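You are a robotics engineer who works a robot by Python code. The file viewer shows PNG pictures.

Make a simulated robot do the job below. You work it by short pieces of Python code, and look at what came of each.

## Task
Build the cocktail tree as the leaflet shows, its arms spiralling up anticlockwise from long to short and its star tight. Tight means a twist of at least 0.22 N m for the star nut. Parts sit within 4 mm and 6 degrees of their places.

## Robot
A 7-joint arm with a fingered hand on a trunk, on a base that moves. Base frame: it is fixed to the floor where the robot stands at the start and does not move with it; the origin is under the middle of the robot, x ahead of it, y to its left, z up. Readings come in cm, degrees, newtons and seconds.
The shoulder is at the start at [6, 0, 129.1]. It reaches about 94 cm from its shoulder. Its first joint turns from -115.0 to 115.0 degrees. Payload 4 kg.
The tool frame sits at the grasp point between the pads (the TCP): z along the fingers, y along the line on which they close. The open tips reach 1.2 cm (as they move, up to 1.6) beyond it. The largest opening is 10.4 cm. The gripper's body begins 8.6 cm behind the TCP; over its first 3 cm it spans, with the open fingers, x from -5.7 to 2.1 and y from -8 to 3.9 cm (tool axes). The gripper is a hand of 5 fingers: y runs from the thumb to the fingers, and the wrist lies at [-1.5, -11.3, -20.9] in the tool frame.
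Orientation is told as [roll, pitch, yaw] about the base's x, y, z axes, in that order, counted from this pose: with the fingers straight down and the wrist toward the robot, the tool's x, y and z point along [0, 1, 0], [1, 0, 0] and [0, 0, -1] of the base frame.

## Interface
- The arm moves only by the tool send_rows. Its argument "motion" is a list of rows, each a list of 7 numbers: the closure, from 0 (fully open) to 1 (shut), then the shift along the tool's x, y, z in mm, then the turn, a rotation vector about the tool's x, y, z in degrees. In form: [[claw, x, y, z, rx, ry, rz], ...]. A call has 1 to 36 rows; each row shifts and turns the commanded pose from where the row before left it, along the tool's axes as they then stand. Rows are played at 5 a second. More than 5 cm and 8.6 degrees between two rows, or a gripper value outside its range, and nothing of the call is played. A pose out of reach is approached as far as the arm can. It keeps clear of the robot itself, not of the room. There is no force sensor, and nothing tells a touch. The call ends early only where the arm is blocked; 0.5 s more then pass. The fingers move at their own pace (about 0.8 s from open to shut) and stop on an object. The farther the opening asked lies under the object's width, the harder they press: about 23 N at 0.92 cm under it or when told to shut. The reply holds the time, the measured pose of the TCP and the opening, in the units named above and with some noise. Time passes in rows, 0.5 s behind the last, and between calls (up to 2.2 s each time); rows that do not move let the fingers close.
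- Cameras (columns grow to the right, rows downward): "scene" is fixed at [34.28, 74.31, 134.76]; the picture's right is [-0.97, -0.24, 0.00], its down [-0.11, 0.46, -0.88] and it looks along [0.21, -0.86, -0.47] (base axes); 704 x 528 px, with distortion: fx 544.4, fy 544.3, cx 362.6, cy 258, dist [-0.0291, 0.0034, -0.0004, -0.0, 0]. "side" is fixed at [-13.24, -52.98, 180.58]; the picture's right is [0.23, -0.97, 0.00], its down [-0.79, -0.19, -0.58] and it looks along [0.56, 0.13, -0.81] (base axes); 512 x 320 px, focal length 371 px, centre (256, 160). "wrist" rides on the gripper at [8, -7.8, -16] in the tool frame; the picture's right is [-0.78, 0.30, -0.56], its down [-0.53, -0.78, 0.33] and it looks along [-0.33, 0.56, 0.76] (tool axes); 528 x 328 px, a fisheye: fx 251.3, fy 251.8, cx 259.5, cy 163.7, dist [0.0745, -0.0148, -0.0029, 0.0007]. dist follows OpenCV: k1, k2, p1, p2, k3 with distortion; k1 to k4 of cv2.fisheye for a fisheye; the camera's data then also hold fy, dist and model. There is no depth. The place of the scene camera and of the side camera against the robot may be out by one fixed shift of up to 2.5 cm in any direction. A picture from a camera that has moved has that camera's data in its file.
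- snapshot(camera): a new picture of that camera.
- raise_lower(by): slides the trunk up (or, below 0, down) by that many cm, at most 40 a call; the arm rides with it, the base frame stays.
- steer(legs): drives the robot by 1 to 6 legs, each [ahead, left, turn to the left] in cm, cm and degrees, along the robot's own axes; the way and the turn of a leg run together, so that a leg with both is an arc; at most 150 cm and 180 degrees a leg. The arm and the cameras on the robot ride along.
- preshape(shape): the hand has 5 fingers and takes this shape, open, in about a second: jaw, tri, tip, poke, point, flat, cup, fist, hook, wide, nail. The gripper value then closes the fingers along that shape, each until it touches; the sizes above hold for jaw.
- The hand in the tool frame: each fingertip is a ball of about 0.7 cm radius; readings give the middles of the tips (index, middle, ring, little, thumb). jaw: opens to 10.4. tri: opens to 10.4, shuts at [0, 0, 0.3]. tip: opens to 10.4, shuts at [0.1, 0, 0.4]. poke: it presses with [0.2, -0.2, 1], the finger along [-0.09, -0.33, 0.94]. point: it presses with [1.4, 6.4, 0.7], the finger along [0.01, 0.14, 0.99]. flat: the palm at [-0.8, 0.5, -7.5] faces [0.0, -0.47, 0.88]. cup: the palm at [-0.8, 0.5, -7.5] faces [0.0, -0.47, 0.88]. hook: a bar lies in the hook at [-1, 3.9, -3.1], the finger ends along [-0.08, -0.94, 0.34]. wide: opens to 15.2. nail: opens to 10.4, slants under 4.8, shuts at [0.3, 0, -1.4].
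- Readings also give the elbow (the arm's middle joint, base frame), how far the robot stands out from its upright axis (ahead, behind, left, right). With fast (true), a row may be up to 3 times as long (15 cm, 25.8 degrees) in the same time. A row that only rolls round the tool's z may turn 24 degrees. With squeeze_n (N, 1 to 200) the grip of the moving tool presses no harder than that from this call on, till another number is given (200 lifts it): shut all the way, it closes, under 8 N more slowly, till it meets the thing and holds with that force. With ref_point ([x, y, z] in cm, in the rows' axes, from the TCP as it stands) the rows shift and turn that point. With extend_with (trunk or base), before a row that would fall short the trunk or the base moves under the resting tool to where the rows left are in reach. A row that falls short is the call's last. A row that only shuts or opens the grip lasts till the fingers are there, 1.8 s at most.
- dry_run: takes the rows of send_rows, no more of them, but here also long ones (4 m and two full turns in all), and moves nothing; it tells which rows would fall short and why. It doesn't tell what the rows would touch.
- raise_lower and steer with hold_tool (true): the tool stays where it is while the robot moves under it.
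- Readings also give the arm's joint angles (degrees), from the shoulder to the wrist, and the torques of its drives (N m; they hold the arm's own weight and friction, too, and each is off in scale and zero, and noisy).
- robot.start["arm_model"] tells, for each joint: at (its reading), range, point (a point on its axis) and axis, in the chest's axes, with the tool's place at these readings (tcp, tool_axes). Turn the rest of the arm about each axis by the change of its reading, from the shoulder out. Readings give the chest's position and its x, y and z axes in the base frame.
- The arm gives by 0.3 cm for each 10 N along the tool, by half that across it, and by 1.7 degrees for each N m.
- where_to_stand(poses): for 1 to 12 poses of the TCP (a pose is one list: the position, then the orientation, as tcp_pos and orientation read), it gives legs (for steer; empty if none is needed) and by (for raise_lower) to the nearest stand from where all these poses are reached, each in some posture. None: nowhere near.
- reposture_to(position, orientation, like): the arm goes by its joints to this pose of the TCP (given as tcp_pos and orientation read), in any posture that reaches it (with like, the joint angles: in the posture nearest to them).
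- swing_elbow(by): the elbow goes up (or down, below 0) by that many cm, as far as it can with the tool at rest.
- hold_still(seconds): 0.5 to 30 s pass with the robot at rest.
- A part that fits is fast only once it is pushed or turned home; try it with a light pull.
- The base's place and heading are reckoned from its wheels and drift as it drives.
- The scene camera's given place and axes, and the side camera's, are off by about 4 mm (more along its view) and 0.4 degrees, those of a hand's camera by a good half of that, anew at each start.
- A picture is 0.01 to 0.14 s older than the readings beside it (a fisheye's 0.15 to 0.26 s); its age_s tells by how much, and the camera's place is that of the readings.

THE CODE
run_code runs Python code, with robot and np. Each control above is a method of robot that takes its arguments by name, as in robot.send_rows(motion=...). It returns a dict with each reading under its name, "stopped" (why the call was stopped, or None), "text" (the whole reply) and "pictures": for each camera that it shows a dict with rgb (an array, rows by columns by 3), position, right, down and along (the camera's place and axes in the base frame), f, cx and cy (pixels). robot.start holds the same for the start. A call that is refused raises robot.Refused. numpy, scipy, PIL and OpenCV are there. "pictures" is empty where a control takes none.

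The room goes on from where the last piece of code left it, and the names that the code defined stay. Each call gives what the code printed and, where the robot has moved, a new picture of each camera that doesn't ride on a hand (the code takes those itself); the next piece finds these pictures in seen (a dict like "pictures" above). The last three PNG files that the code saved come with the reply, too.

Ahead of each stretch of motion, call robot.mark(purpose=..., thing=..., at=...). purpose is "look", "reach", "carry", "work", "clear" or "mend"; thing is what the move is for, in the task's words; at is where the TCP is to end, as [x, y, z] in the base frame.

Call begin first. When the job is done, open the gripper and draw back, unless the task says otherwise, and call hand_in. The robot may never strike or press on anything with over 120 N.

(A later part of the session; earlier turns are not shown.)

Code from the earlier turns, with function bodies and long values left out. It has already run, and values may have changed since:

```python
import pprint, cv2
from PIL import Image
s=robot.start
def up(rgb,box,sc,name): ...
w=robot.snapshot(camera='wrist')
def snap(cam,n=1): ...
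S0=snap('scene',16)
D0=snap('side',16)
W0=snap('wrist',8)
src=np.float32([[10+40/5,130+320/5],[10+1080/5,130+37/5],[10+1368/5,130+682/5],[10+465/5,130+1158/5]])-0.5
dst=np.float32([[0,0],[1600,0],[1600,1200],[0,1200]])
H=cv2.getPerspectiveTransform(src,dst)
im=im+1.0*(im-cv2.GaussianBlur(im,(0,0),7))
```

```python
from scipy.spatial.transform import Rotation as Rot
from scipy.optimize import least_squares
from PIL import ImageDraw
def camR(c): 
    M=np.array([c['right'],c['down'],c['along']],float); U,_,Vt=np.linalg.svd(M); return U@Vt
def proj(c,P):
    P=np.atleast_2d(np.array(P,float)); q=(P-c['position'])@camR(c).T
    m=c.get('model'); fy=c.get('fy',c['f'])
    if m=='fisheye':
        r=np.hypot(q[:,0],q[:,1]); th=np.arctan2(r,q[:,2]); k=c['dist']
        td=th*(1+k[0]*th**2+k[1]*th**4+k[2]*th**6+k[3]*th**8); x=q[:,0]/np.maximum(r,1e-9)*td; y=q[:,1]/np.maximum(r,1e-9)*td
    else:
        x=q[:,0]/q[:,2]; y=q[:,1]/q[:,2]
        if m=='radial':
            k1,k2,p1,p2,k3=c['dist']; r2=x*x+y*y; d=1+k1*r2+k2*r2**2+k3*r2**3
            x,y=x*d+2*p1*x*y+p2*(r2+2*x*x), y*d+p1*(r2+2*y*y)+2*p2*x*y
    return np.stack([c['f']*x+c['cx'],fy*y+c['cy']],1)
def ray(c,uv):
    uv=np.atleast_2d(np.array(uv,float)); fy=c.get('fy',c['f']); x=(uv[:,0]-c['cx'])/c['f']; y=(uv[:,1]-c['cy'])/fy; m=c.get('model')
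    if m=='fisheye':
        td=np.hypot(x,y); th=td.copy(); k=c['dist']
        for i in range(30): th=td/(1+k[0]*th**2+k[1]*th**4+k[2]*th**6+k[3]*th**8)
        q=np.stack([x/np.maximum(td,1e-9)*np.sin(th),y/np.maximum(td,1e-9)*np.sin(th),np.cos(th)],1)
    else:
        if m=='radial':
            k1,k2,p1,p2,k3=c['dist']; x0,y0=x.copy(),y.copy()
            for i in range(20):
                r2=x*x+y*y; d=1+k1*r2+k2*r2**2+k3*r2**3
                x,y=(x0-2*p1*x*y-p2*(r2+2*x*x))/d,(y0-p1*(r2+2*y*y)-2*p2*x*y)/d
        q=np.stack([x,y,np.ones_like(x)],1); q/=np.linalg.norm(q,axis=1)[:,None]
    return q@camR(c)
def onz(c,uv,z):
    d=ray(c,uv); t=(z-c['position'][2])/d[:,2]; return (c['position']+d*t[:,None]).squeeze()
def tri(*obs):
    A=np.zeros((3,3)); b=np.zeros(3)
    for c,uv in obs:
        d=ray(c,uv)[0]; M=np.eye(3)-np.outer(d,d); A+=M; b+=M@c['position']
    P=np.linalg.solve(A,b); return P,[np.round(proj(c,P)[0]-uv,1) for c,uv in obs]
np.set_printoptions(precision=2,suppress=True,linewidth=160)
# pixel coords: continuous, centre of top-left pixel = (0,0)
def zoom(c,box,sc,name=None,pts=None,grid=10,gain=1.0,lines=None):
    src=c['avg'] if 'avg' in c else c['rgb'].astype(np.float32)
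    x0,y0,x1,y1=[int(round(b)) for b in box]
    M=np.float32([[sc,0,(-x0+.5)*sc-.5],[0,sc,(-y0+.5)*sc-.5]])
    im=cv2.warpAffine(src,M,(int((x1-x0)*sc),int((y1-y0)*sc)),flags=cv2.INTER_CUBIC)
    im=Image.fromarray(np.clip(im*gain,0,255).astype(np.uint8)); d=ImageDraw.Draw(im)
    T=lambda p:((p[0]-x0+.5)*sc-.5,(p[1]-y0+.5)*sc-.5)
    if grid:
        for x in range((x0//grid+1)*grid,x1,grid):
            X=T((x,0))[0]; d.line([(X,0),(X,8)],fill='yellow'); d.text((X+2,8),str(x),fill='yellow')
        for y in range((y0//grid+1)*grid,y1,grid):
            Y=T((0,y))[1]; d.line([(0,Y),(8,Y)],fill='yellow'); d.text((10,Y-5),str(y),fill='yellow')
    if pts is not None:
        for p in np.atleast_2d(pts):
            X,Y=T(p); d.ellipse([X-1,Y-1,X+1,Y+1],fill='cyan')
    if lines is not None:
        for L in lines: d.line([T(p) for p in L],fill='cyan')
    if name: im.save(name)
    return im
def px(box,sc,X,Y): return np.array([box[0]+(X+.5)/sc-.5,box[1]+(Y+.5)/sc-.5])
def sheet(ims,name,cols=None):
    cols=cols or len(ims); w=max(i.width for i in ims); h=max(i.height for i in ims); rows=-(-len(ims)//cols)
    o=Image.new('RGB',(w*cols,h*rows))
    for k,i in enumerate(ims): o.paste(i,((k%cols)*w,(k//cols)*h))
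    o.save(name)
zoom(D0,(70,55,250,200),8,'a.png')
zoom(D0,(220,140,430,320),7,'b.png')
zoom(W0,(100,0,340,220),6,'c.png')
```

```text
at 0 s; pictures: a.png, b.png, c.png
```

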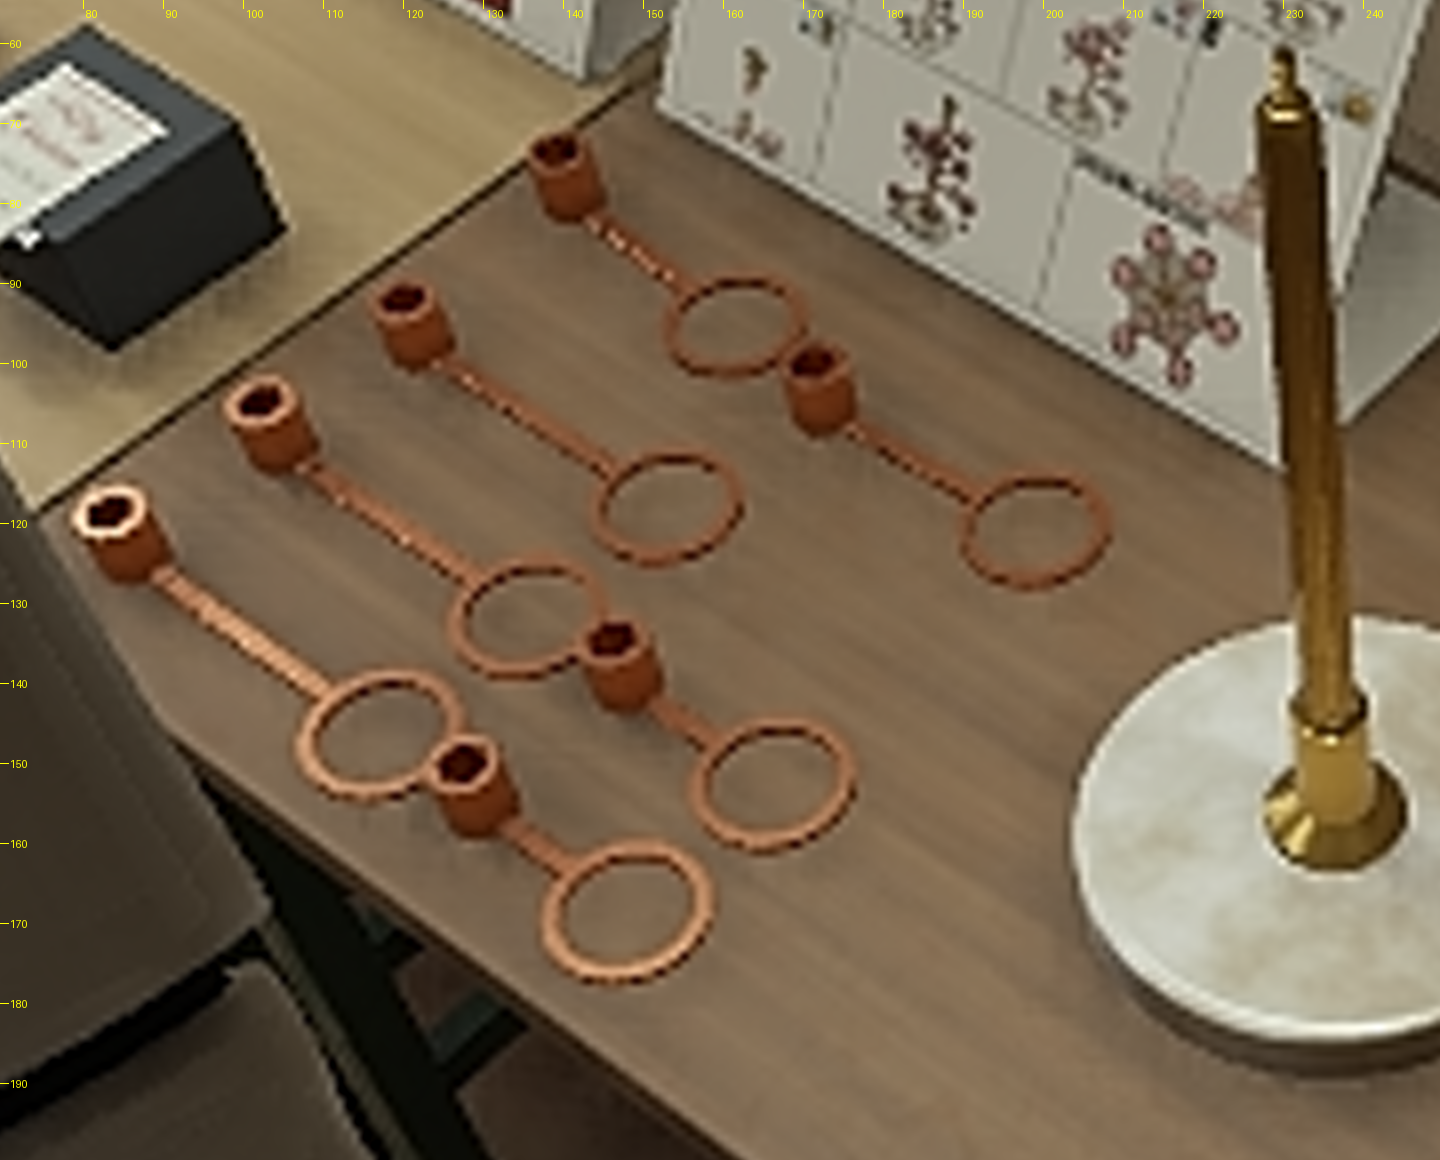

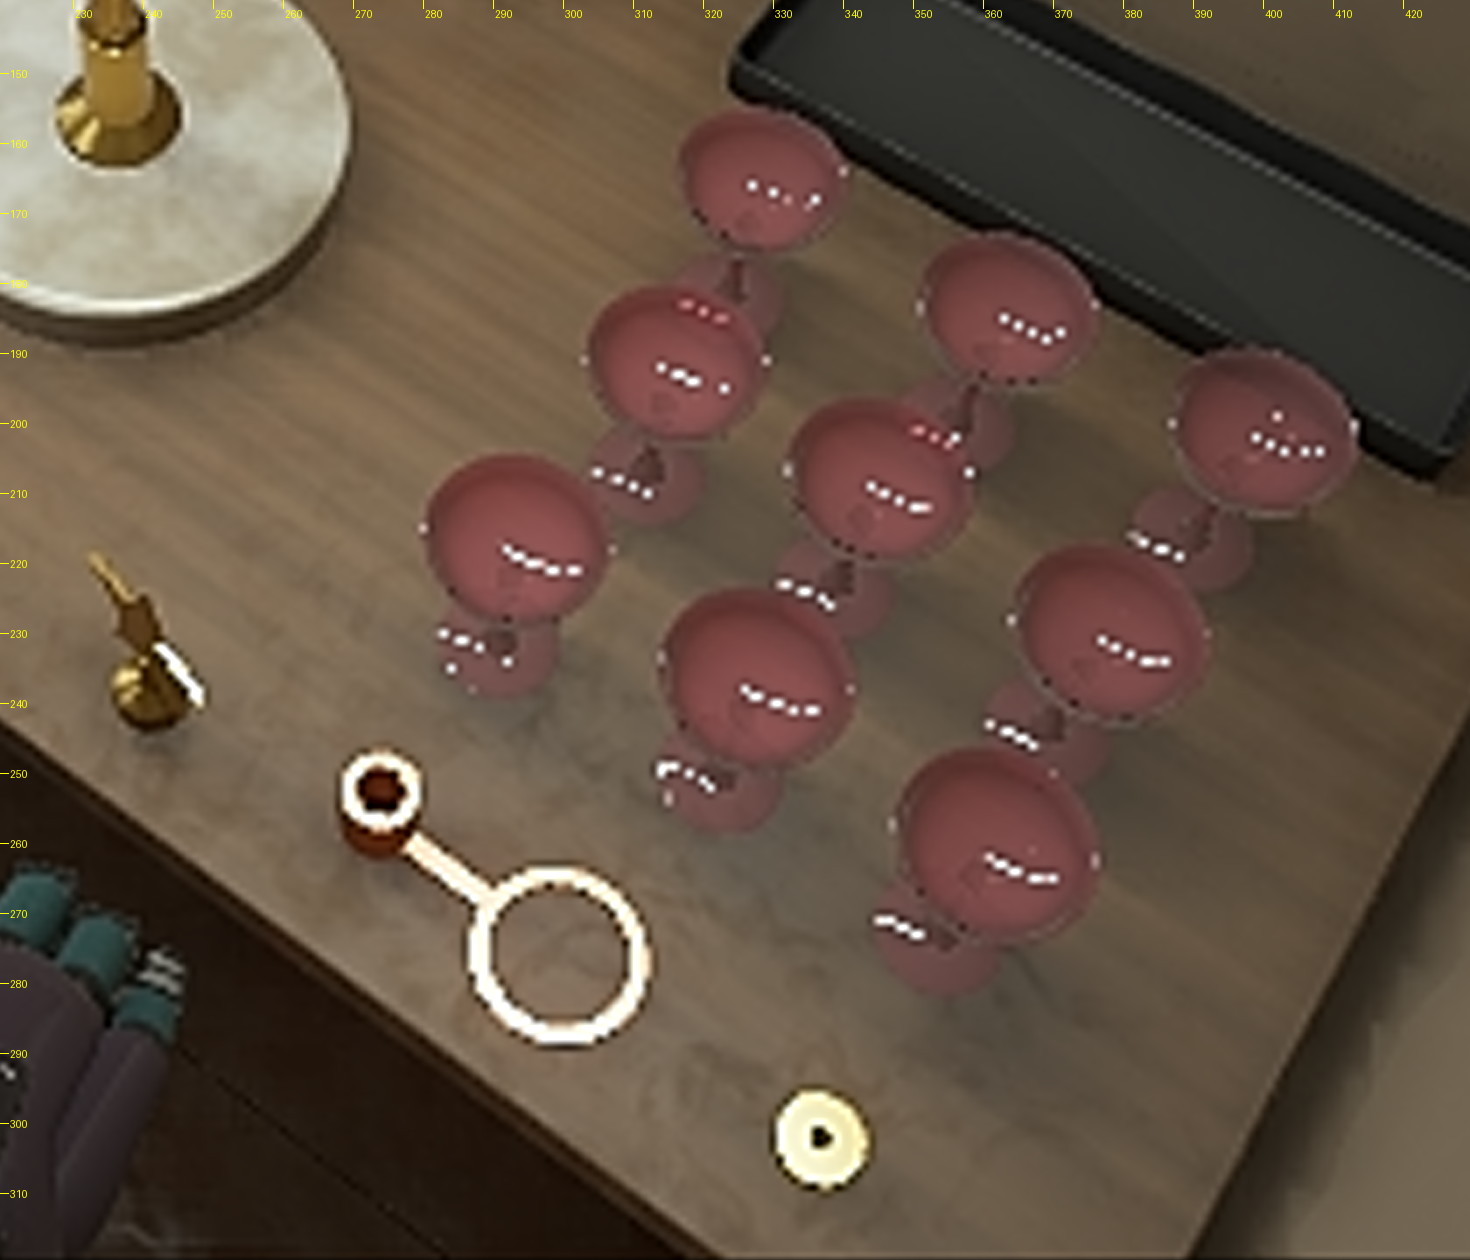

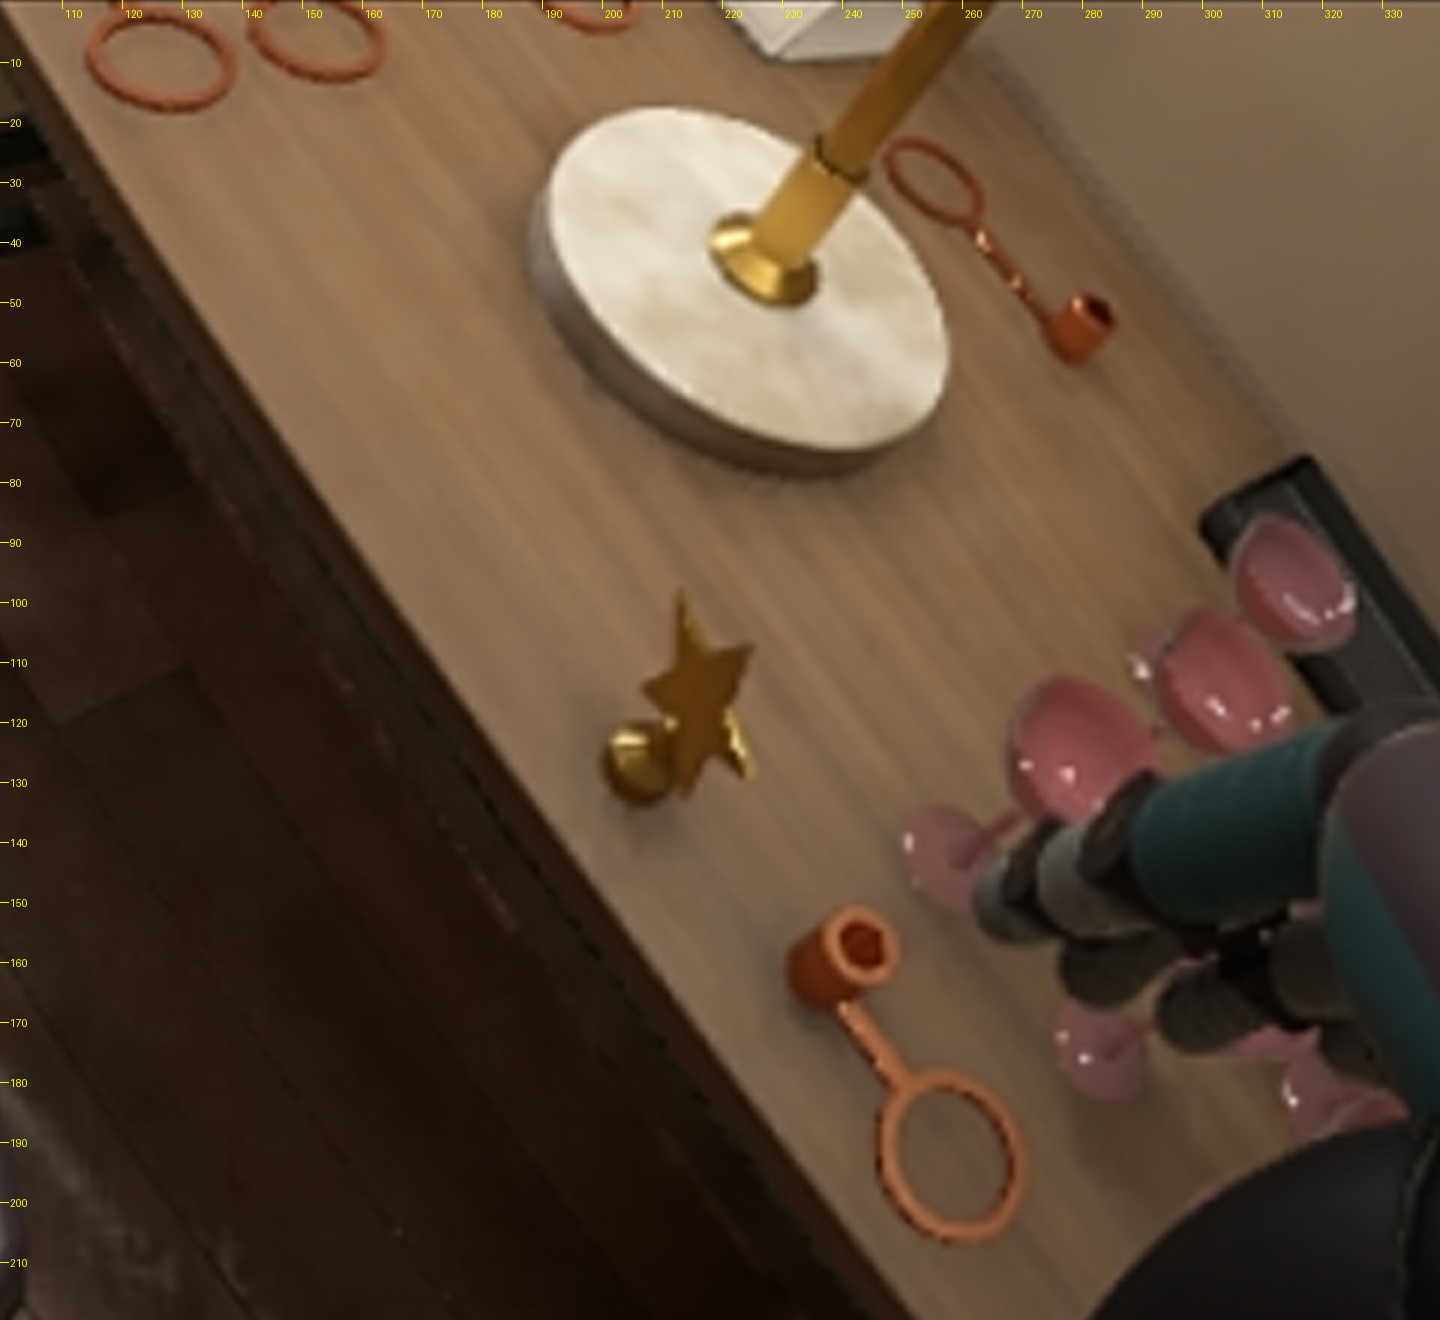

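```python
sc_=lambda X,Y:px((100,260),4.5,X,Y); sb=lambda X,Y:px((320,40),5,X,Y)
da=lambda X,Y:px((70,55),8,X,Y); db=lambda X,Y:px((220,140),7,X,Y); dd=lambda X,Y:px((60,0),3.5,X,Y); wc=lambda X,Y:px((100,0),6,X,Y)
O={
'L1h':dict(s=sc_(725,795),d=da(110,511)),'L1r':dict(s=sc_(1101,576),d=da(380,735)),
'L2h':dict(s=sc_(541,669),d=da(260,401)),'L2r':dict(s=sc_(923,478),d=da(530,619)),
'L3h':dict(s=sc_(377,560),d=da(403,298)),'L3r':dict(s=sc_(761,390),d=da(668,509)),
'M1h':dict(s=sc_(133,447),d=da(556,150)),'M1r':dict(s=sc_(467,364),d=da(737,327)),
'M2h':dict(s=sc_(635,226),d=da(814,360)),'M2r':dict(s=sc_(860,155),d=da(1035,532)),
'S1h':dict(s=sc_(1215,410),d=da(463,763)),'S1r':dict(s=sc_(1357,365),d=da(627,912),w=wc(161,62)),
'S2h':dict(s=sc_(1038,323),d=da(610,638)),'S2r':dict(s=sc_(1186,286),d=da(773,785)),
'S3h':dict(s=sb(1017,940),d=db(381,790),w=wc(860,944)),'S3r':dict(s=sb(1088,939),d=db(560,956),w=wc(951,1156)),
'M3h':dict(s=sb(65,866),d=dd(817,449),w=wc(1095,310)),'M3r':dict(s=np.array([298,242.]),d=dd(712,414),w=wc(933,183)),
'cap':dict(s=sb(1173,853),d=db(821,1137)),'tip':dict(s=sb(331,98),d=da(1283,52)),
'cone':dict(s=sb(315,1040),d=db(119,115),w=wc(764,260)),
'collar':dict(s=sb(317,896),d=da(1329,712),w=wc(842,157)),
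'startip':dict(s=sb(963,888),w=wc(752,646)),
'g11':dict(s=sb(842,762),d=db(517,535)),'g12':dict(s=sb(928,704),d=db(759,675)),'g13':dict(s=sb(1017,654),d=db(995,843)),
'g21':dict(s=sb(655,711),d=db(677,360)),'g22':dict(s=sb(742,665),d=db(881,477)),'g23':dict(s=sb(839,617),d=db(1110,632)),
'g31':dict(s=sb(464,680),d=db(762,177)),'g32':dict(s=sb(577,624),d=db(1009,306)),'g33':dict(s=sb(659,574),d=db(1264,431)),
'f11':dict(s=sb(823,954),d=db(496,645),w=wc(952,860)),
}
C={'s':S0,'d':D0,'w':W0}
for k,o in O.items():
    P,e=tri(*[(C[c],o[c]) for c in o if c!='w' or len(o)==2]); 
    print(k,P,e, (proj(W0,P)[0]-o['w']) if 'w' in o else '')
```

```text
L1h [59.62 27.61 80.84] [array([0.4, 0.3]), array([ 0.1, -0.2])] 
L1r [52.69 12.33 77.57] [array([0., 0.]), array([ 0., -0.])] 
L2h [67.29 24.18 80.83] [array([-0., -0.]), array([-0.,  0.])] 
L2r [60.41  8.73 77.44] [array([0., 0.]), array([ 0., -0.])] 
L3h [75.03 20.75 80.68] [array([-0.4, -0.4]), array([-0. ,  0.2])] 
L3r [68.13  5.26 77.37] [array([0.2, 0.2]), array([ 0. , -0.1])] 
M1h [86.23 17.77 80.81] [array([-0.3, -0.2]), array([-0. ,  0.1])] 
M1r [79.91  6.51 77.38] [array([0., 0.]), array([ 0., -0.])] 
M2h [75.52  0.27 80.64] [array([-0.7, -0.7]), array([-0.1,  0.5])] 
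M2r [ 70.6  -11.77  77.33] [array([-0.1, -0.1]), array([-0. ,  0.1])] 
S1h [50.13  6.32 80.66] [array([-0., -0.]), array([-0.,  0.])] 
S1r [46.42 -1.79 77.46] [array([-0.2, -0.1]), array([-0. ,  0.1])] [ 0.69 -2.13]
S2h [57.78  2.91 80.76] [array([-0.2, -0.2]), array([-0. ,  0.1])] 
S2r [54.1  -5.34 77.45] [array([-0.1, -0. ]), array([-0.,  0.])] 
S3h [ 25.94 -48.94  80.34] [array([-0.9, -0.5]), array([-0.3,  0.8])] [1.95 0.23]
S3r [ 21.99 -57.14  77.17] [array([-1. , -0.5]), array([-0.4,  1. ])] [1.78 0.71]
M3h [ 72.39 -46.38  80.37] [array([-0.6, -0.5]), array([-0.1,  0.5])] [ 1.68 -0.1 ]
M3r [ 77.42 -34.49  77.23] [array([-0.4, -0.4]), array([-0.1,  0.3])] [ 1.42 -0.66]
cap [ 17.27 -67.95  77.85] [array([-0.6, -0.3]), array([-0.3,  0.7])] 
tip [ 56.1  -30.16 120.01] [array([-0.8, -1. ]), array([-0.1,  1. ])] 
cone [ 55.98 -30.13  80.54] [array([-0.5, -0.4]), array([-0.1,  0.4])] [ 1.51 -0.87]
collar [ 55.97 -30.17  87.39] [array([-0.3, -0.2]), array([-0.1,  0.2])] [ 0.73 -0.02]
startip [ 28.9  -38.44  86.93] [array([0.5, 0.6]), array([ 0.7, -0.5])] [ 0.69 -0.5 ]
g11 [ 34.94 -52.39  87.18] [array([-0.5, -0.4]), array([-0.2,  0.5])] 
g12 [ 31.13 -62.48  86.98] [array([-0.9, -0.6]), array([-0.4,  1. ])] 
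g13 [ 26.55 -71.81  86.9 ] [array([-0.7, -0.4]), array([-0.3,  0.8])] 
g21 [ 44.46 -57.51  87.11] [array([-0.5, -0.4]), array([-0.2,  0.6])] 
g22 [ 40.84 -66.29  86.97] [array([-0.8, -0.6]), array([-0.3,  0.9])] 
g23 [ 36.13 -75.61  86.97] [array([-0.6, -0.4]), array([-0.2,  0.7])] 
g31 [ 54.59 -59.89  87.06] [array([-0.4, -0.4]), array([-0.1,  0.5])] 
g32 [ 50.19 -70.81  87.03] [array([-0.8, -0.7]), array([-0.3,  0.9])] 
g33 [ 46.69 -81.42  86.88] [array([-0.5, -0.4]), array([-0.2,  0.6])] 
f11 [ 34.81 -52.34  77.01] [array([-0.6, -0.4]), array([-0.2,  0.5])] [1.47 0.01]
at 0 s; pictures: none, as the robot has not moved
```

```python
zoom(S0,(240,180,704,528),3,'a.png',gain=2.5,grid=20)
zoom(W0,(0,0,528,328),2.8,'b.png',gain=2.5,grid=20)
zoom(D0,(0,0,512,320),2.8,'c.png',gain=2.0,grid=20)
for i in range(3):
    p=robot.snapshot(camera='wrist')['pictures']['wrist']; print(p['position'],np.round(p['along'],5).tolist())
print(onz(S0,[[591,205],[263,510]],77), onz(D0,[[74,118],[458,187]],77))
```

```text
[ -6.14 -33.14 125.21] [0.5573, -0.335, -0.7598]
[ -6.14 -33.14 125.21] [0.5573, -0.335, -0.7598]
[ -6.14 -33.14 125.21] [0.5573, -0.335, -0.7598]
[[  6.66 -76.25  77.  ]
 [ 56.5   35.18  77.  ]] [[  61.75   34.19   77.  ]
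 [  62.92 -102.8    77.  ]]
at 0 s; pictures: a.png, b.png, c.png
```

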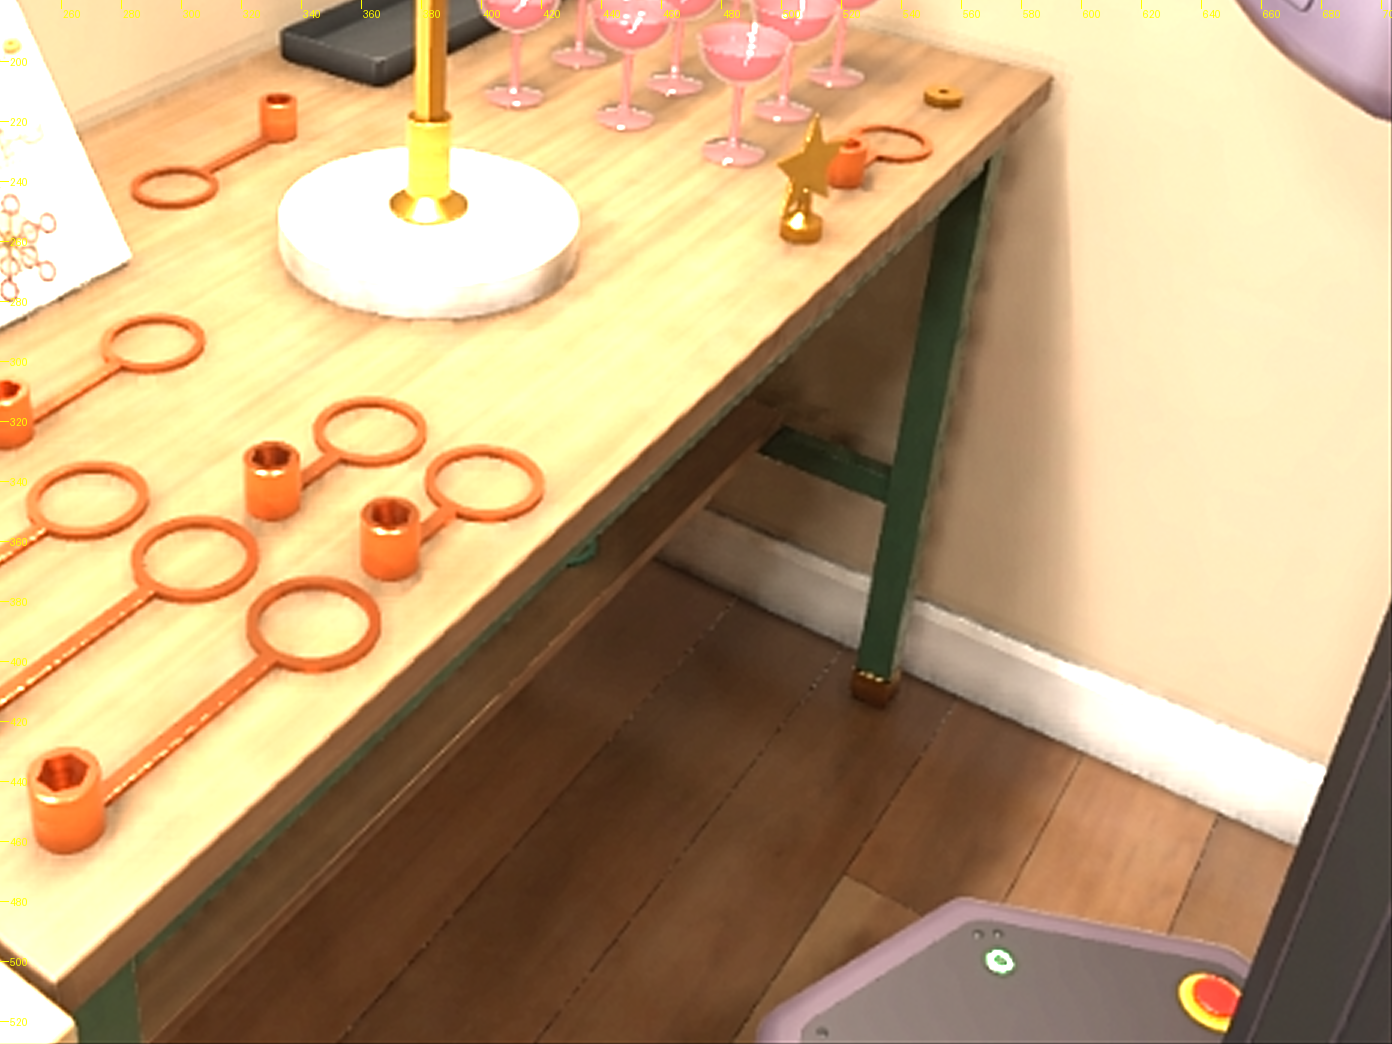

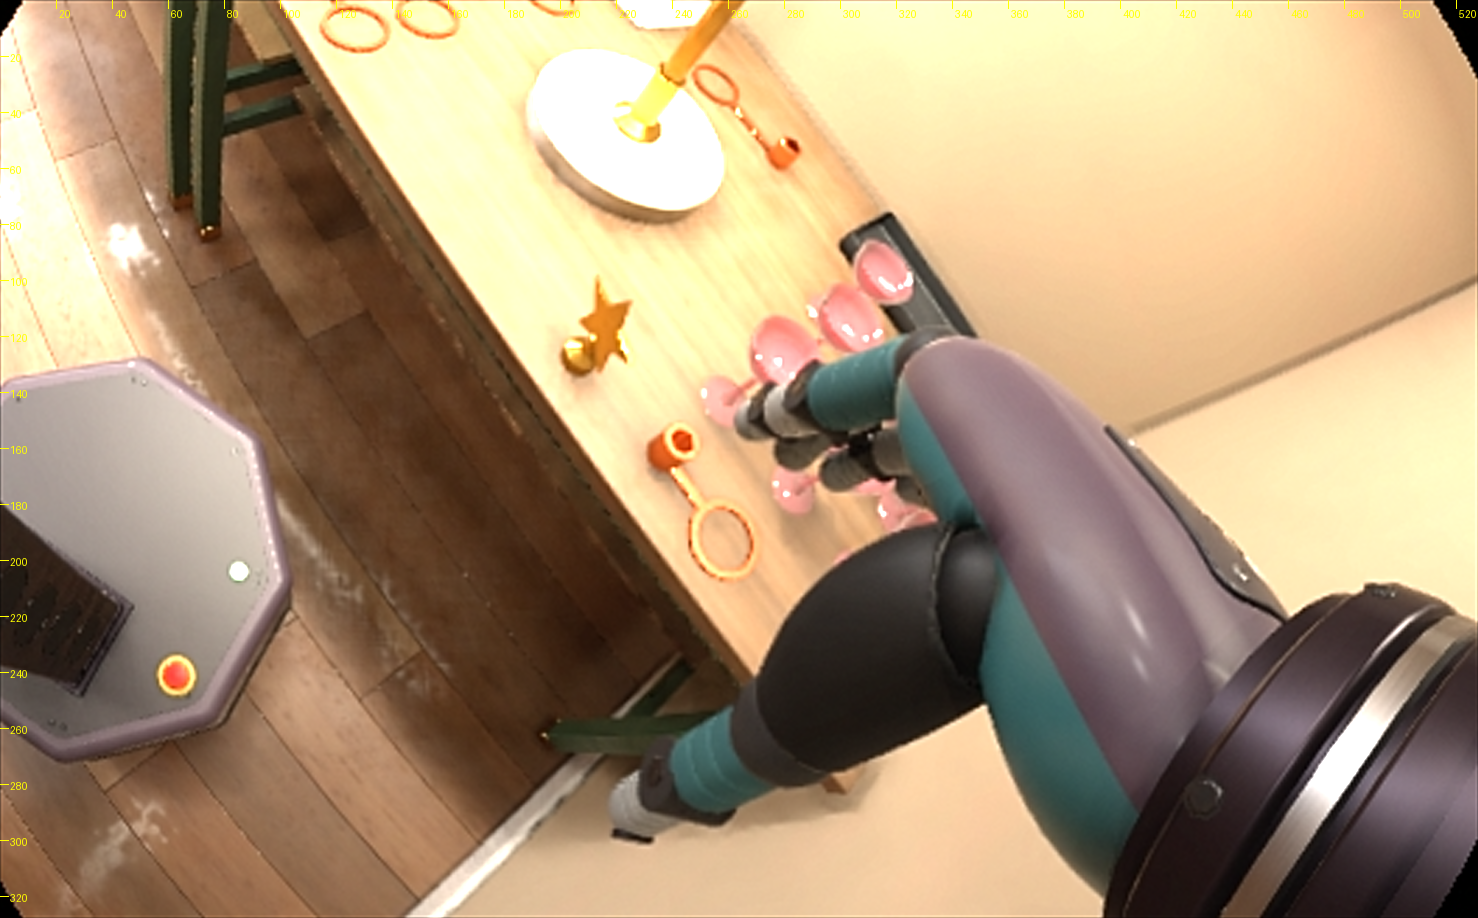

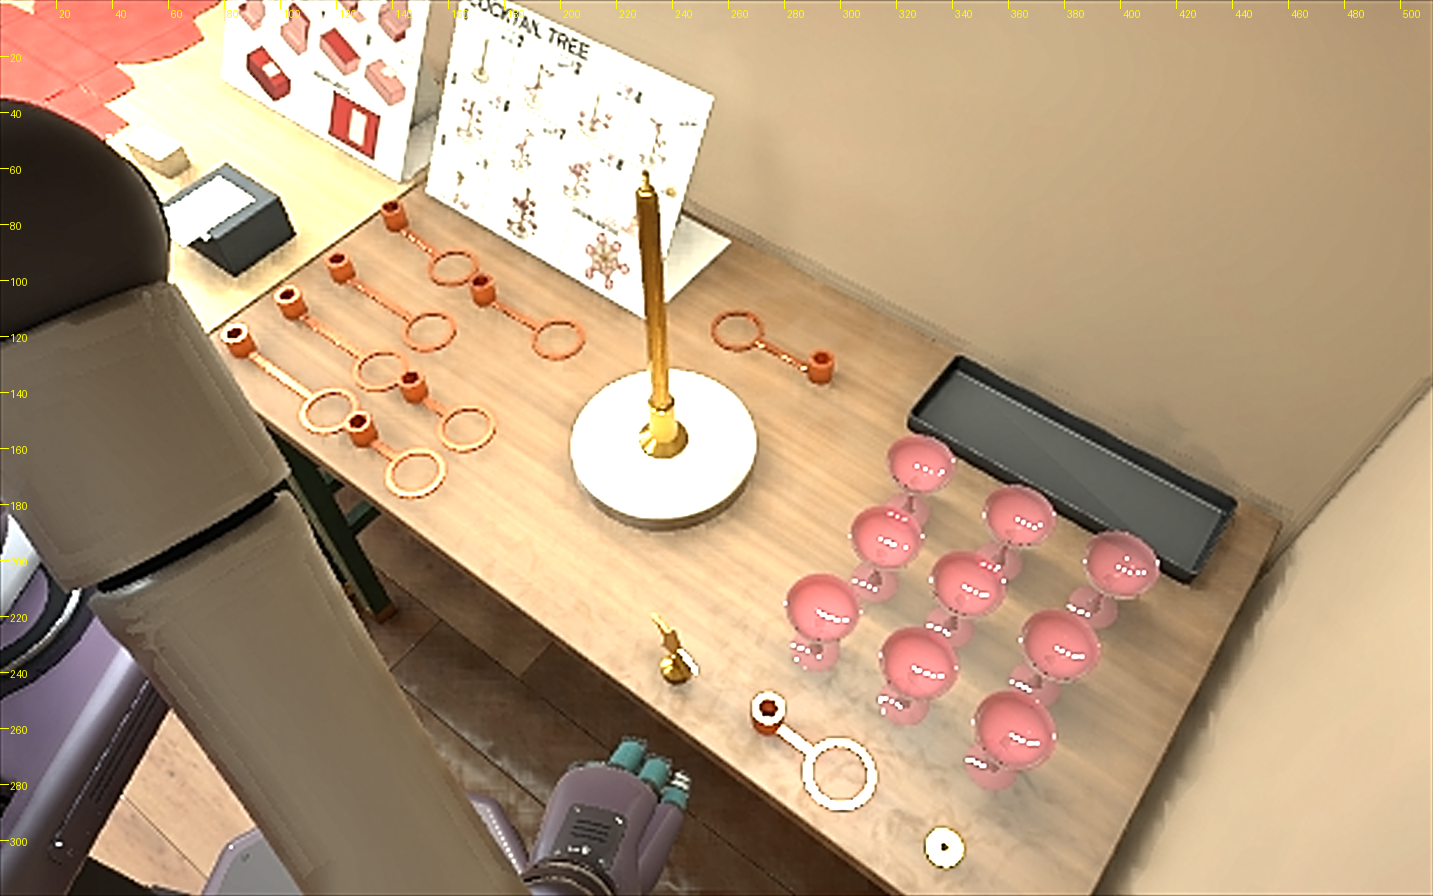

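```python
TY=np.radians(-24.1); ev=np.array([np.cos(TY),np.sin(TY),0]); eu=np.array([-np.sin(TY),np.cos(TY),0]); PO=np.array([56.0,-30.15,0])
def uv(P): P=np.atleast_2d(P); return np.stack([(P-PO)@eu,(P-PO)@ev,P[:,2]],1).squeeze()
def xy(u,v,z=0): return PO+u*eu+v*ev+np.array([0,0,z])
print('corners',uv(onz(S0,[[591,205],[260,505]],77)), uv(onz(D0,[[74,118],[458,187]],77)))
print('leg foot',uv(onz(S0,[[531,412]],0)), 'wall', uv(onz(S0,[[600,437],[660,455]],0)))
for z in (20,25,30,35,40): print(z,uv(onz(S0,[[493,333],[535,346],[300,520]],z)))
for z in (15,20,25,30): print('base',z,onz(S0,[[560,479],[492,520]],z), onz(W0,[[50,127],[93,155],[104,207],[78,259]],z))
for nm,a,b in (('TR',px((10,130),5,1080,37),dd(681,122)),('BR',px((10,130),5,1368,682),dd(594,396)),('BL',px((10,130),5,465,1158),dd(323,241))):
    P,e=tri((S0,a),(D0,b)); print(nm,P,uv(P),e)
print('robot',uv(np.array([0,0,0.])))
AM=robot.start['arm_model']
pts=np.array(AM['point']); axs=np.array(AM['axis']); axs/=np.linalg.norm(axs,axis=1)[:,None]; q0=np.array(AM['at']); rng=np.array(AM['range'])
T0R=np.array(AM['tool_axes']).T; T0p=np.array(AM['tcp'])
def fk(q,full=False):
    R=np.eye(3); t=np.zeros(3); js=[]; ax=[]
    for i in range(7):
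        js.append(R@pts[i]+t); ax.append(R@axs[i])
        Ri=Rot.from_rotvec(axs[i]*np.radians(q[i]-q0[i])).as_matrix()
        t=t+R@(pts[i]-Ri@pts[i]); R=R@Ri
    if full: return R@T0p+t,R@T0R,np.array(js),np.array(ax)
    return R@T0p+t,R@T0R
B0=np.array([[0,1,0],[1,0,0],[0,0,-1.]]).T
def ori2R(o): return Rot.from_euler('xyz',o,degrees=True).as_matrix()@B0
def R2ori(R): return Rot.from_matrix(R@B0.T).as_euler('xyz',degrees=True)
print(fk(np.zeros(7),True))
```

```text
corners [[-62.23 -26.22  77.  ]
 [ 59.59 -25.41  77.  ]] [[ 61.08 -21.02  77.  ]
 [-63.49  35.98  77.  ]]
leg foot [-59.2  -21.89   0.  ] wall [[-62.18 -44.44   0.  ]
 [-66.12 -61.96   0.  ]]
20 [[-66.61  -1.35  20.  ]
 [-68.59 -16.23  20.  ]
 [ 29.98   0.69  20.  ]]
25 [[-59.94  -4.02  25.  ]
 [-61.84 -18.24  25.  ]
 [ 32.44  -2.06  25.  ]]
30 [[-53.27  -6.68  30.  ]
 [-55.08 -20.26  30.  ]
 [ 34.9   -4.81  30.  ]]
35 [[-46.6   -9.34  35.  ]
 [-48.32 -22.27  35.  ]
 [ 37.37  -7.57  35.  ]]
40 [[-39.93 -12.01  40.  ]
 [-41.57 -24.29  40.  ]
 [ 39.83 -10.32  40.  ]]
base 15 [[  7.27 -34.64  15.  ]
 [ 24.41 -17.84  15.  ]] [[ 27.58  15.79  15.  ]
 [ 28.43  -7.74  15.  ]
 [ 12.2  -23.96  15.  ]
 [-11.08 -25.13  15.  ]]
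base 20 [[  8.4  -30.09  20.  ]
 [ 24.83 -13.99  20.  ]] [[ 26.05  13.57  20.  ]
 [ 26.86  -8.9   20.  ]
 [ 11.36 -24.38  20.  ]
 [-10.85 -25.5   20.  ]]
base 25 [[  9.53 -25.54  25.  ]
 [ 25.24 -10.14  25.  ]] [[ 24.52  11.35  25.  ]
 [ 25.29 -10.05  25.  ]
 [ 10.53 -24.8   25.  ]
 [-10.63 -25.86  25.  ]]
base 30 [[ 10.66 -20.99  30.  ]
 [ 25.65  -6.3   30.  ]] [[ 22.99   9.13  30.  ]
 [ 23.72 -11.2   30.  ]
 [  9.7  -25.21  30.  ]
 [-10.4  -26.22  30.  ]]
TR [ 89.87 -28.28 103.55] [ 15.53  30.15 103.55] [array([-0.8, -0.9]), array([-0. ,  0.8])]
BR [ 76.31 -21.79  77.81] [15.92 15.13 77.81] [array([-1.1, -1. ]), array([-0.2,  0.8])]
BL [93.29 16.03 77.62] [57.38 15.19 77.62] [array([-0.4, -0.4]), array([-0. ,  0.2])]
robot [  4.66 -63.43   0.  ]
(array([ 9.58,  1.73, 93.53]), array([[ 0. , -0.8,  0.6],
       [ 1. ,  0. ,  0. ],
       [-0. ,  0.6,  0.8]]), array([[ 6.03,  0.12, -9.99],
       [ 6.03,  0.13,  0.01],
       [ 6.04,  0.14, 10.51],
       [ 6.04,  0.17, 35.  ],
       [ 6.04,  0.18, 46.2 ],
       [ 6.05,  0.2 , 70.  ],
       [ 6.05,  0.21, 77.  ]]), array([[-0., -0., -1.],
       [-0.,  1., -0.],
       [ 0.,  0.,  1.],
       [-0.,  1., -0.],
       [ 0.,  0.,  1.],
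       [ 0.,  1., -0.],
       [ 0.,  0.,  1.]]))
at 0 s; pictures: none, as the robot has not moved
```

```python
def Rz(a): return Rot.from_euler('z',a,degrees=True).as_matrix()
def Ry(a): return Rot.from_euler('y',a,degrees=True).as_matrix()
def Rx(a): return Rot.from_euler('x',a,degrees=True).as_matrix()
def HR(psi,al=0,be=0): return Rz(psi)@Rx(al)@Ry(be)@B0   # al>0: little finger down
pz,Rzero=fk(np.zeros(7)); SH=np.array([6.04,0.13,0]); WR_t=Rzero.T@(np.array([6.05,0.2,70.])-pz)
def wrap(a): return (np.array(a)+180)%360-180
def ik_all(p,R,n=73):
    """p,R in chest frame -> list of q over elbow swivel"""
    w=p+R@WR_t-SH; d=np.linalg.norm(w)
    if d>69.9 or d<17.5: return np.zeros((0,7)),np.zeros((0,3))
    a=w/d; up_=np.array([0,0,1.])-a*a[2]; up_/=np.linalg.norm(up_); sd=np.cross(a,up_)
    ph=np.radians(np.linspace(-90,90,n)); h=np.sqrt(35**2-(d/2)**2)
    E=a*d/2+h*(np.cos(ph)[:,None]*up_+np.sin(ph)[:,None]*sd)
    q4=2*np.degrees(np.arccos(d/70)); q1=-np.degrees(np.arctan2(E[:,1],E[:,0])); q2=np.degrees(np.arccos(E[:,2]/35))
    R12=Rot.from_euler('ZY',np.stack([-q1,q2],1),degrees=True); f=R12.inv().apply((w-E)/35)
    q3=np.degrees(np.arctan2(f[:,1],f[:,0])); R4=R12*Rot.from_euler('ZY',np.stack([q3,np.full(n,q4)],1),degrees=True)
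    import warnings
    with warnings.catch_warnings():
        warnings.simplefilter('ignore'); e=(R4.inv()*Rot.from_matrix(R@Rzero.T)).as_euler('ZYZ',degrees=True)
    return np.column_stack([q1,q2,q3,np.full(n,q4),e]),E+SH
def margin(Q): return np.minimum(Q-rng[:,0],rng[:,1]-Q).min(1)
def best(P,R,st,swmax=45):
    Rb=Rz(st[2]); p=Rb.T@(np.array(P)-np.array([st[0],st[1],st[3]])); Q,E=ik_all(p,Rb.T@R,37)
    if not len(Q): return -30,None
    ph=np.linspace(-90,90,37); m=margin(Q)-np.maximum(abs(ph)-swmax,0)*2; i=m.argmax(); return m[i],Q[i]
print(HR(0,35), WR_t)
Q,E=ik_all(T0p,T0R); i=np.linalg.norm(Q-q0,axis=1).argmin(); print(Q[i],np.linspace(-90,90,73)[i])
PT={k:tri(*[(C[c],o[c]) for c in o if c!='w' or len(o)==2])[0] for k,o in O.items()}
for k in ['L1','L2','L3','M1','M2','M3','S1','S2','S3']:
    d=PT[k+'r']-PT[k+'h']; print(k,uv(PT[k+'h']),np.hypot(*d[:2]).round(2),np.degrees(np.arctan2(d[1],d[0])).round(1))
ps=np.arange(-180,180,15)
def show(st):
    print('stand',st); print('        ',' '.join('%4d'%p for p in ps))
    items=[(k,PT[k+'h']-[0,0,1.3],35) for k in ['L1','L3','M1','M2','M3','S1','S3']]+[('top',PO+[0,0,125],35),('mid',PO+[0,0,105],35),('seat',PO+[0,0,89.5],35)]
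    items+=[(k,PT[k],0) for k in ('g11','g13','g31','g33','cap')]+[('star',PO+[0,0,127],0),('gl1',xy(8.5,-14.7,90),0),('gl2',xy(-8.5,-14.7,104),0),('gl5',xy(6.5,11.3,114),0),('gl8',xy(-4.5,-7.8,125),0)]
    for k,P,al in items: print('%8s'%k,' '.join('%4d'%best(P,HR(p,al),st)[0] if best(P,HR(p,al),st)[0]>0 else '   .' for p in ps))
p=xy(0,-46); show([p[0],p[1],-24,129]); show([p[0],p[1],-24,119])
```

```text
[[ 0.    1.    0.  ]
 [ 0.82  0.    0.57]
 [ 0.57  0.   -0.82]] [ -1.5  -11.35 -20.92]
[  90.3    42.23  -26.57   98.81   54.62   72.66 -144.95] -17.5
L1 [ 54.21 -20.29  80.84] 16.78 -114.4
L2 [ 54.2  -11.88  80.83] 16.91 -114.0
L3 [54.23 -3.41 80.68] 16.96 -114.0
M1 [56.09  8.03 80.81] 12.92 -119.3
M2 [35.74  5.39 80.64] 13.01 -112.2
M3 [-8.12 21.59 80.37] 12.91 67.1
S1 [ 30.89 -20.25  80.66] 8.92 -114.6
S2 [ 30.9  -11.88  80.76] 9.03 -114.0
S3 [-29.42 -19.77  80.34] 9.11 -115.7
stand [np.float64(14.00962784728003), np.float64(-11.366798822456293), -24, 129]
         -180 -165 -150 -135 -120 -105  -90  -75  -60  -45  -30  -15    0   15   30   45   60   75   90  105  120  135  150  165
      L1    .    .    .    .    .    .    4    6    9   17   28   18    .    0   30   63   54   38   11    .    .    .    .    .
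      L3    .    .    .    .    .    .    .    8    6    9   31    0    5   48   44   25    .    .    .    .    .    .    .    .
      M1    .    .    .    .    .    .    .    .   17   23   35   14   31   10    .    .    .    .    .    .    .    .    .    .
      M2    .    .    .    .    4    6   10   18   44   14    .    4   35   63   51   35    .    .    .    .    .    .    .    .
      M3    .    .    3    4    7   36   17    .    8   50   50   34    .    .    .    .    .    .    .    .    .    .    .    .
      S1   33   36   38   39   41   42   44   44   44   33   19    4    5   19   33   43   60   64   64   58   48   41   36   33
      S3   49   44   29   13    0   12   26   39   44   46   45   45   44   42   39   35   34   36   38   40   41   42   44   47
     top   12   16   24   24   18   12   16   15   16   20   26   34   43   50   44   32   21   11    4    .    .    .    5   10
     mid   28   29   27   25   24   18   13    7    9   17   24   32   40   49   58   49   38   29   23   19   18   20   25   27
    seat   35   36   37   38   38   32   18    .    .   14   35   44   52   61   67   55   45   36   30   26   26   29   32   34
     g11   54   58   52   46   25   26   16    4    9   22   26   20   31   34   36   36   37   36   29   21   20   29   37   46
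     g13   49   58   67   73   71   41   29   33   47   51   49   46   45   36   21    .    .    .    .    .    .    .   23   37
     g31   27   40   51   60   68   74   69   41   29   31   46   58   60   60   50   39   26    6    .    .    .    .    .    7
     g33    .    .    .    .   20   33   39   41   39   32   19    .    .    .    .    .    .    .    .    .    .    .    .    .
     cap   55   60   62   61   31   15   11   25   38   40   37   36   35   30   15    .    .    .    .    .    .   20   34   45
    star   10   15   23   32   41   39   36   37   33   31   29   31   34   38   40   41   47   39   29   21   14    9    6    6
     gl1   32   38   41   38   35   30   26   22   17   14    7    .    .   10   17   21   25   29   34   38   41   43   41   35
     gl2   32   28   24   19   14    9    4    .    .    .    .    3    8   13   18   23   27   31   34   37   38   31   34   35
     gl5   10   15   23   33   44   55   59   53   48   44   43   43   45   49   54   61   61   49   38   28   19   12    8    5
     gl8   20   25   33   39   31   30   25   21   17   17   17   19   22   27   31   32   34   37   31   24   19   15   11   15
stand [np.float64(14.00962784728003), np.float64(-11.366798822456293), -24, 119]
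         -180 -165 -150 -135 -120 -105  -90  -75  -60  -45  -30  -15    0   15   30   45   60   75   90  105  120  135  150  165
      L1    .    .    .    .    .    8    9    8    8   13   25   19    .    6   30   70   68   55   39   15    .    .    .    .
      L3    .    .    .    .    .    .    9   14   15    7   30    6   13   43   60   46   25    .    .    .    .    .    .    .
      M1    .    .    .    .    .    .    .   23   30   36   30   24   50   39   16    .    .    .    .    .    .    .    .    .
      M2    .    .    .    8    8    8    8   14   42   16    .    8   34   72   66   53   36    6    .    .    .    .    .    .
      M3    .    3    8   11    5   46   19    .   13   45   66   53   35    .    .    .    .    .    .    .    .    .    .    .
      S1   32   35   37   38   39   41   42   39   33   27   15    .    0   19   34   40   48   56   64   58   48   41   35   33
      S3   35   29   25    5    .   10   28   37   44   45   46   45   43   41   39   35   34   35   37   39   40   42   43   42
     top   13   22   26   18   15   22   21   11   20   27   36   34   33   40   33   21   10    0    .    .    .    .    .    2
     mid   21   21   19   23   24   16   11    9   11   15   22   30   39   48   53   41   30   21   14   10    9   11   16   19
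    seat   32   32   32   31   28   22   17    1    0   19   27   35   43   52   60   52   41   33   26   22   22   24   28   30
     g11   56   50   44   39   33   29   27   20   24   30   34   30   36   38   37   37   36   35   32   23   22   31   41   50
     g13   53   66   74   68   63   60   46   50   60   59   53   50   47   42   34   21    8    .    .    .    5   16   27   40
     g31   29   40   53   67   73   67   62   59   45   48   60   65   65   62   59   48   35   23   12    .    .    .    8   18
     g33    .    .    .   19   35   45   49   51   49   44   34   17    .    .    .    .    .    .    .    .    .    .    .    .
     cap   68   72   67   62   33   24   23   34   44   43   38   37   35   33   31   28   20   10    0   13   24   34   45   57
    star    .    1   10   19   29   33   29   33   31   27   22   28   33   37   33   34   35   26   16    8    0    .    .    .
     gl1   31   37   35   31   27   23   18   13    8    4    1    .    1    3    7   12   17   22   27   31   34   37   38   35
     gl2   33   29   25   20   15   10    5    1    .    .    0    4    8   13   18   23   28   32   35   37   33   27   29   35
     gl5    .    4   12   22   33   44   55   52   50   50   48   48   50   54   60   61   50   39   28   17    8    1    .    .
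     gl8    5   11   19   28   20   18   20   16    9    9   10   13   18   24   28   25   23   25   18   10    4    0    .    0
at 0 s; pictures: none, as the robot has not moved
```

```python
def rows_from(p,R,poses):
    rows=[]
    for P,Rn,c in poses:
        d=R.T@(np.array(P)-p)*10; rv=Rot.from_matrix(R.T@Rn).as_rotvec(degrees=True)
        rows.append([float(c)]+[float(x) for x in d]+[float(x) for x in rv]); p=np.array(P,float); R=Rn
    return rows
def dry_from(st,poses,p=None,R=None):
    Rb=Rz(st[2]); off=np.array([st[0],st[1],st[3]-129.0])
    ps_=[(Rb.T@(np.array(P)-off),Rb.T@Rn,0.5) for P,Rn in poses]
    return robot.dry_run(motion=rows_from(np.array(robot.start['tcp_pos']),ori2R(robot.start['orientation']),ps_))
p=xy(2,-48); ST=[p[0],p[1],-24,125]
pre=[(xy(-25,-20,125),HR(-30,15)),(xy(10,-12,126),HR(10,30))]
L1=PT['L1h']-[0,0,1.3]
r=dry_from(ST,pre+[(L1+[0,0,10],HR(60,35)),(L1,HR(60,35)),(L1+[0,0,10],HR(60,35)),(xy(20,-10,124),HR(0,35)),(PO+[0,0,125],HR(-60,35)),(PO+[0,0,89.5],HR(-60,35))])
print(r)
```

```text
{'stopped': None, 'text': 'would fall short: row 8 (row 8: joint 5 at its end (1 is at the shoulder); short by 2.9 cm and 0.0 degrees; another posture of the arm reaches the last pose; with extend_with the robot looks for a place from which the rows are in reach)\nfingertips at the last pose, as now bent (base frame): [[53.1, -4.8, 93.6], [52.4, -6.0, 92.5], [51.5, -7.3, 91.9], [49.9, -9.1, 92.6], [43.3, 1.6, 93.3]]', 'would fall short': 'row 8 (row 8: joint 5 at its end (1 is at the shoulder); short by 2.9 cm and 0.0 degrees; another posture of the arm reaches the last pose; with extend_with the robot looks for a place from which the rows are in reach)', 'fingertips at the last pose, as now bent (base frame)': [[53.1, -4.8, 93.6], [52.4, -6.0, 92.5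], [51.5, -7.3, 91.9], [49.9, -9.1, 92.6], [43.3, 1.6, 93.3]], 'pictures': {}}
at 0 s; pictures: scene, side
```

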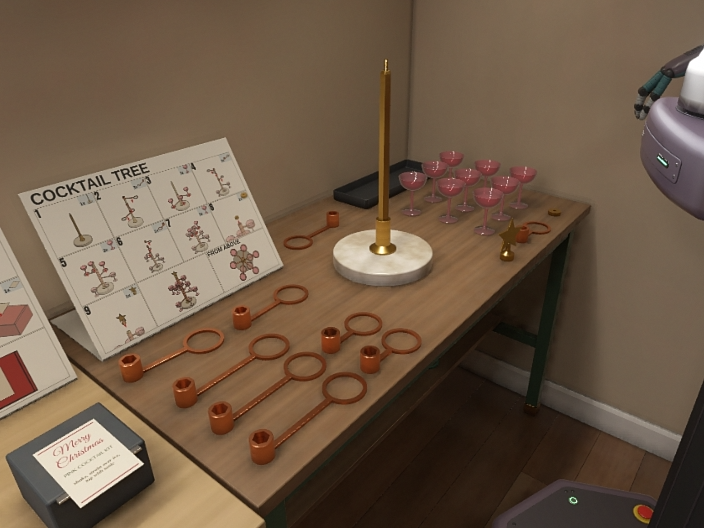

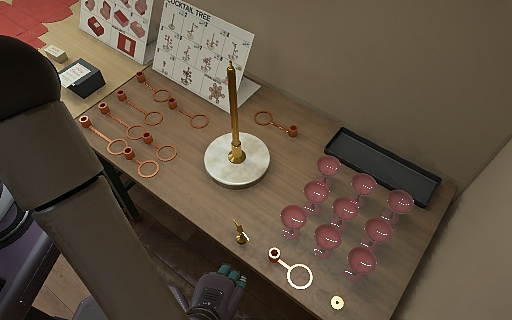

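```python
import time
def cyc(k,pp,pl,seat):
    P=PT[k+'h']-[0,0,1.3]; mid=(P+PO)/2; mid[2]=122
    return [(P+[0,0,12],HR(pp,35)),(P,HR(pp,35)),(P+[0,0,12],HR(pp,35)),(mid,HR((pp+pl)/2,35)),(PO+[0,0,125],HR(pl,35)),(PO+[0,0,seat],HR(pl,35))]
t=time.time()
for u,v,h in [(2,-48,125),(2,-52,120),(2,-52,130),(0,-55,118)]:
    p=xy(u,v); ST=[p[0],p[1],-24,h]; print(u,v,h)
    for k,pp,pl,seat in [('L1',85,-35,89.5),('L2',50,-10,93),('L3',35,35,96.5),('M1',-30,35,100),('M2',-75,43,103.5),('M3',-10,-10,107),('S1',100,-20,110.5),('S3',-10,-10,117.5)]:
        r=dry_from(ST,pre+cyc(k,pp,pl,seat)); print('  ',k,r['text'].split('\n')[0][:150])
print(time.time()-t)
```

```text
2 -48 125
   L1 every row is in reach
   L2 every row is in reach
   L3 every row is in reach
   M1 every row is in reach
   M2 every row is in reach
   M3 every row is in reach
   S1 every row is in reach
   S3 every row is in reach
2 -52 120
   L1 every row is in reach
   L2 every row is in reach
   L3 every row is in reach
   M1 every row is in reach
   M2 every row is in reach
   M3 every row is in reach
   S1 every row is in reach
   S3 every row is in reach
2 -52 130
   L1 would fall short: row 4 (row 4: the arm would meet the robot's body; short by 3.6 cm and 0.0 degrees; another posture of the arm reaches the last pose
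   L2 every row is in reach
   L3 every row is in reach
   M1 would fall short: row 4 (row 4: the arm would meet the robot's body; short by 2.3 cm and 0.0 degrees; another posture of the arm reaches the last pose
   M2 every row is in reach
   M3 would fall short: row 4, 5 (row 4: joint 4 at its end (1 is at the shoulder); short by 8.0 cm and 0.0 degrees; another posture of the arm reaches the 
   S1 every row is in reach
   S3 every row is in reach
0 -55 118
   L1 every row is in reach
   L2 every row is in reach
   L3 every row is in reach
   M1 every row is in reach
   M2 every row is in reach
   M3 would fall short: row 4 (row 4: joint 4 at its end (1 is at the shoulder); short by 1.7 cm and 0.0 degrees; another posture of the arm reaches the las
   S1 every row is in reach
   S3 every row is in reach
9.31929063796997
at 0 s; pictures: scene, side
```

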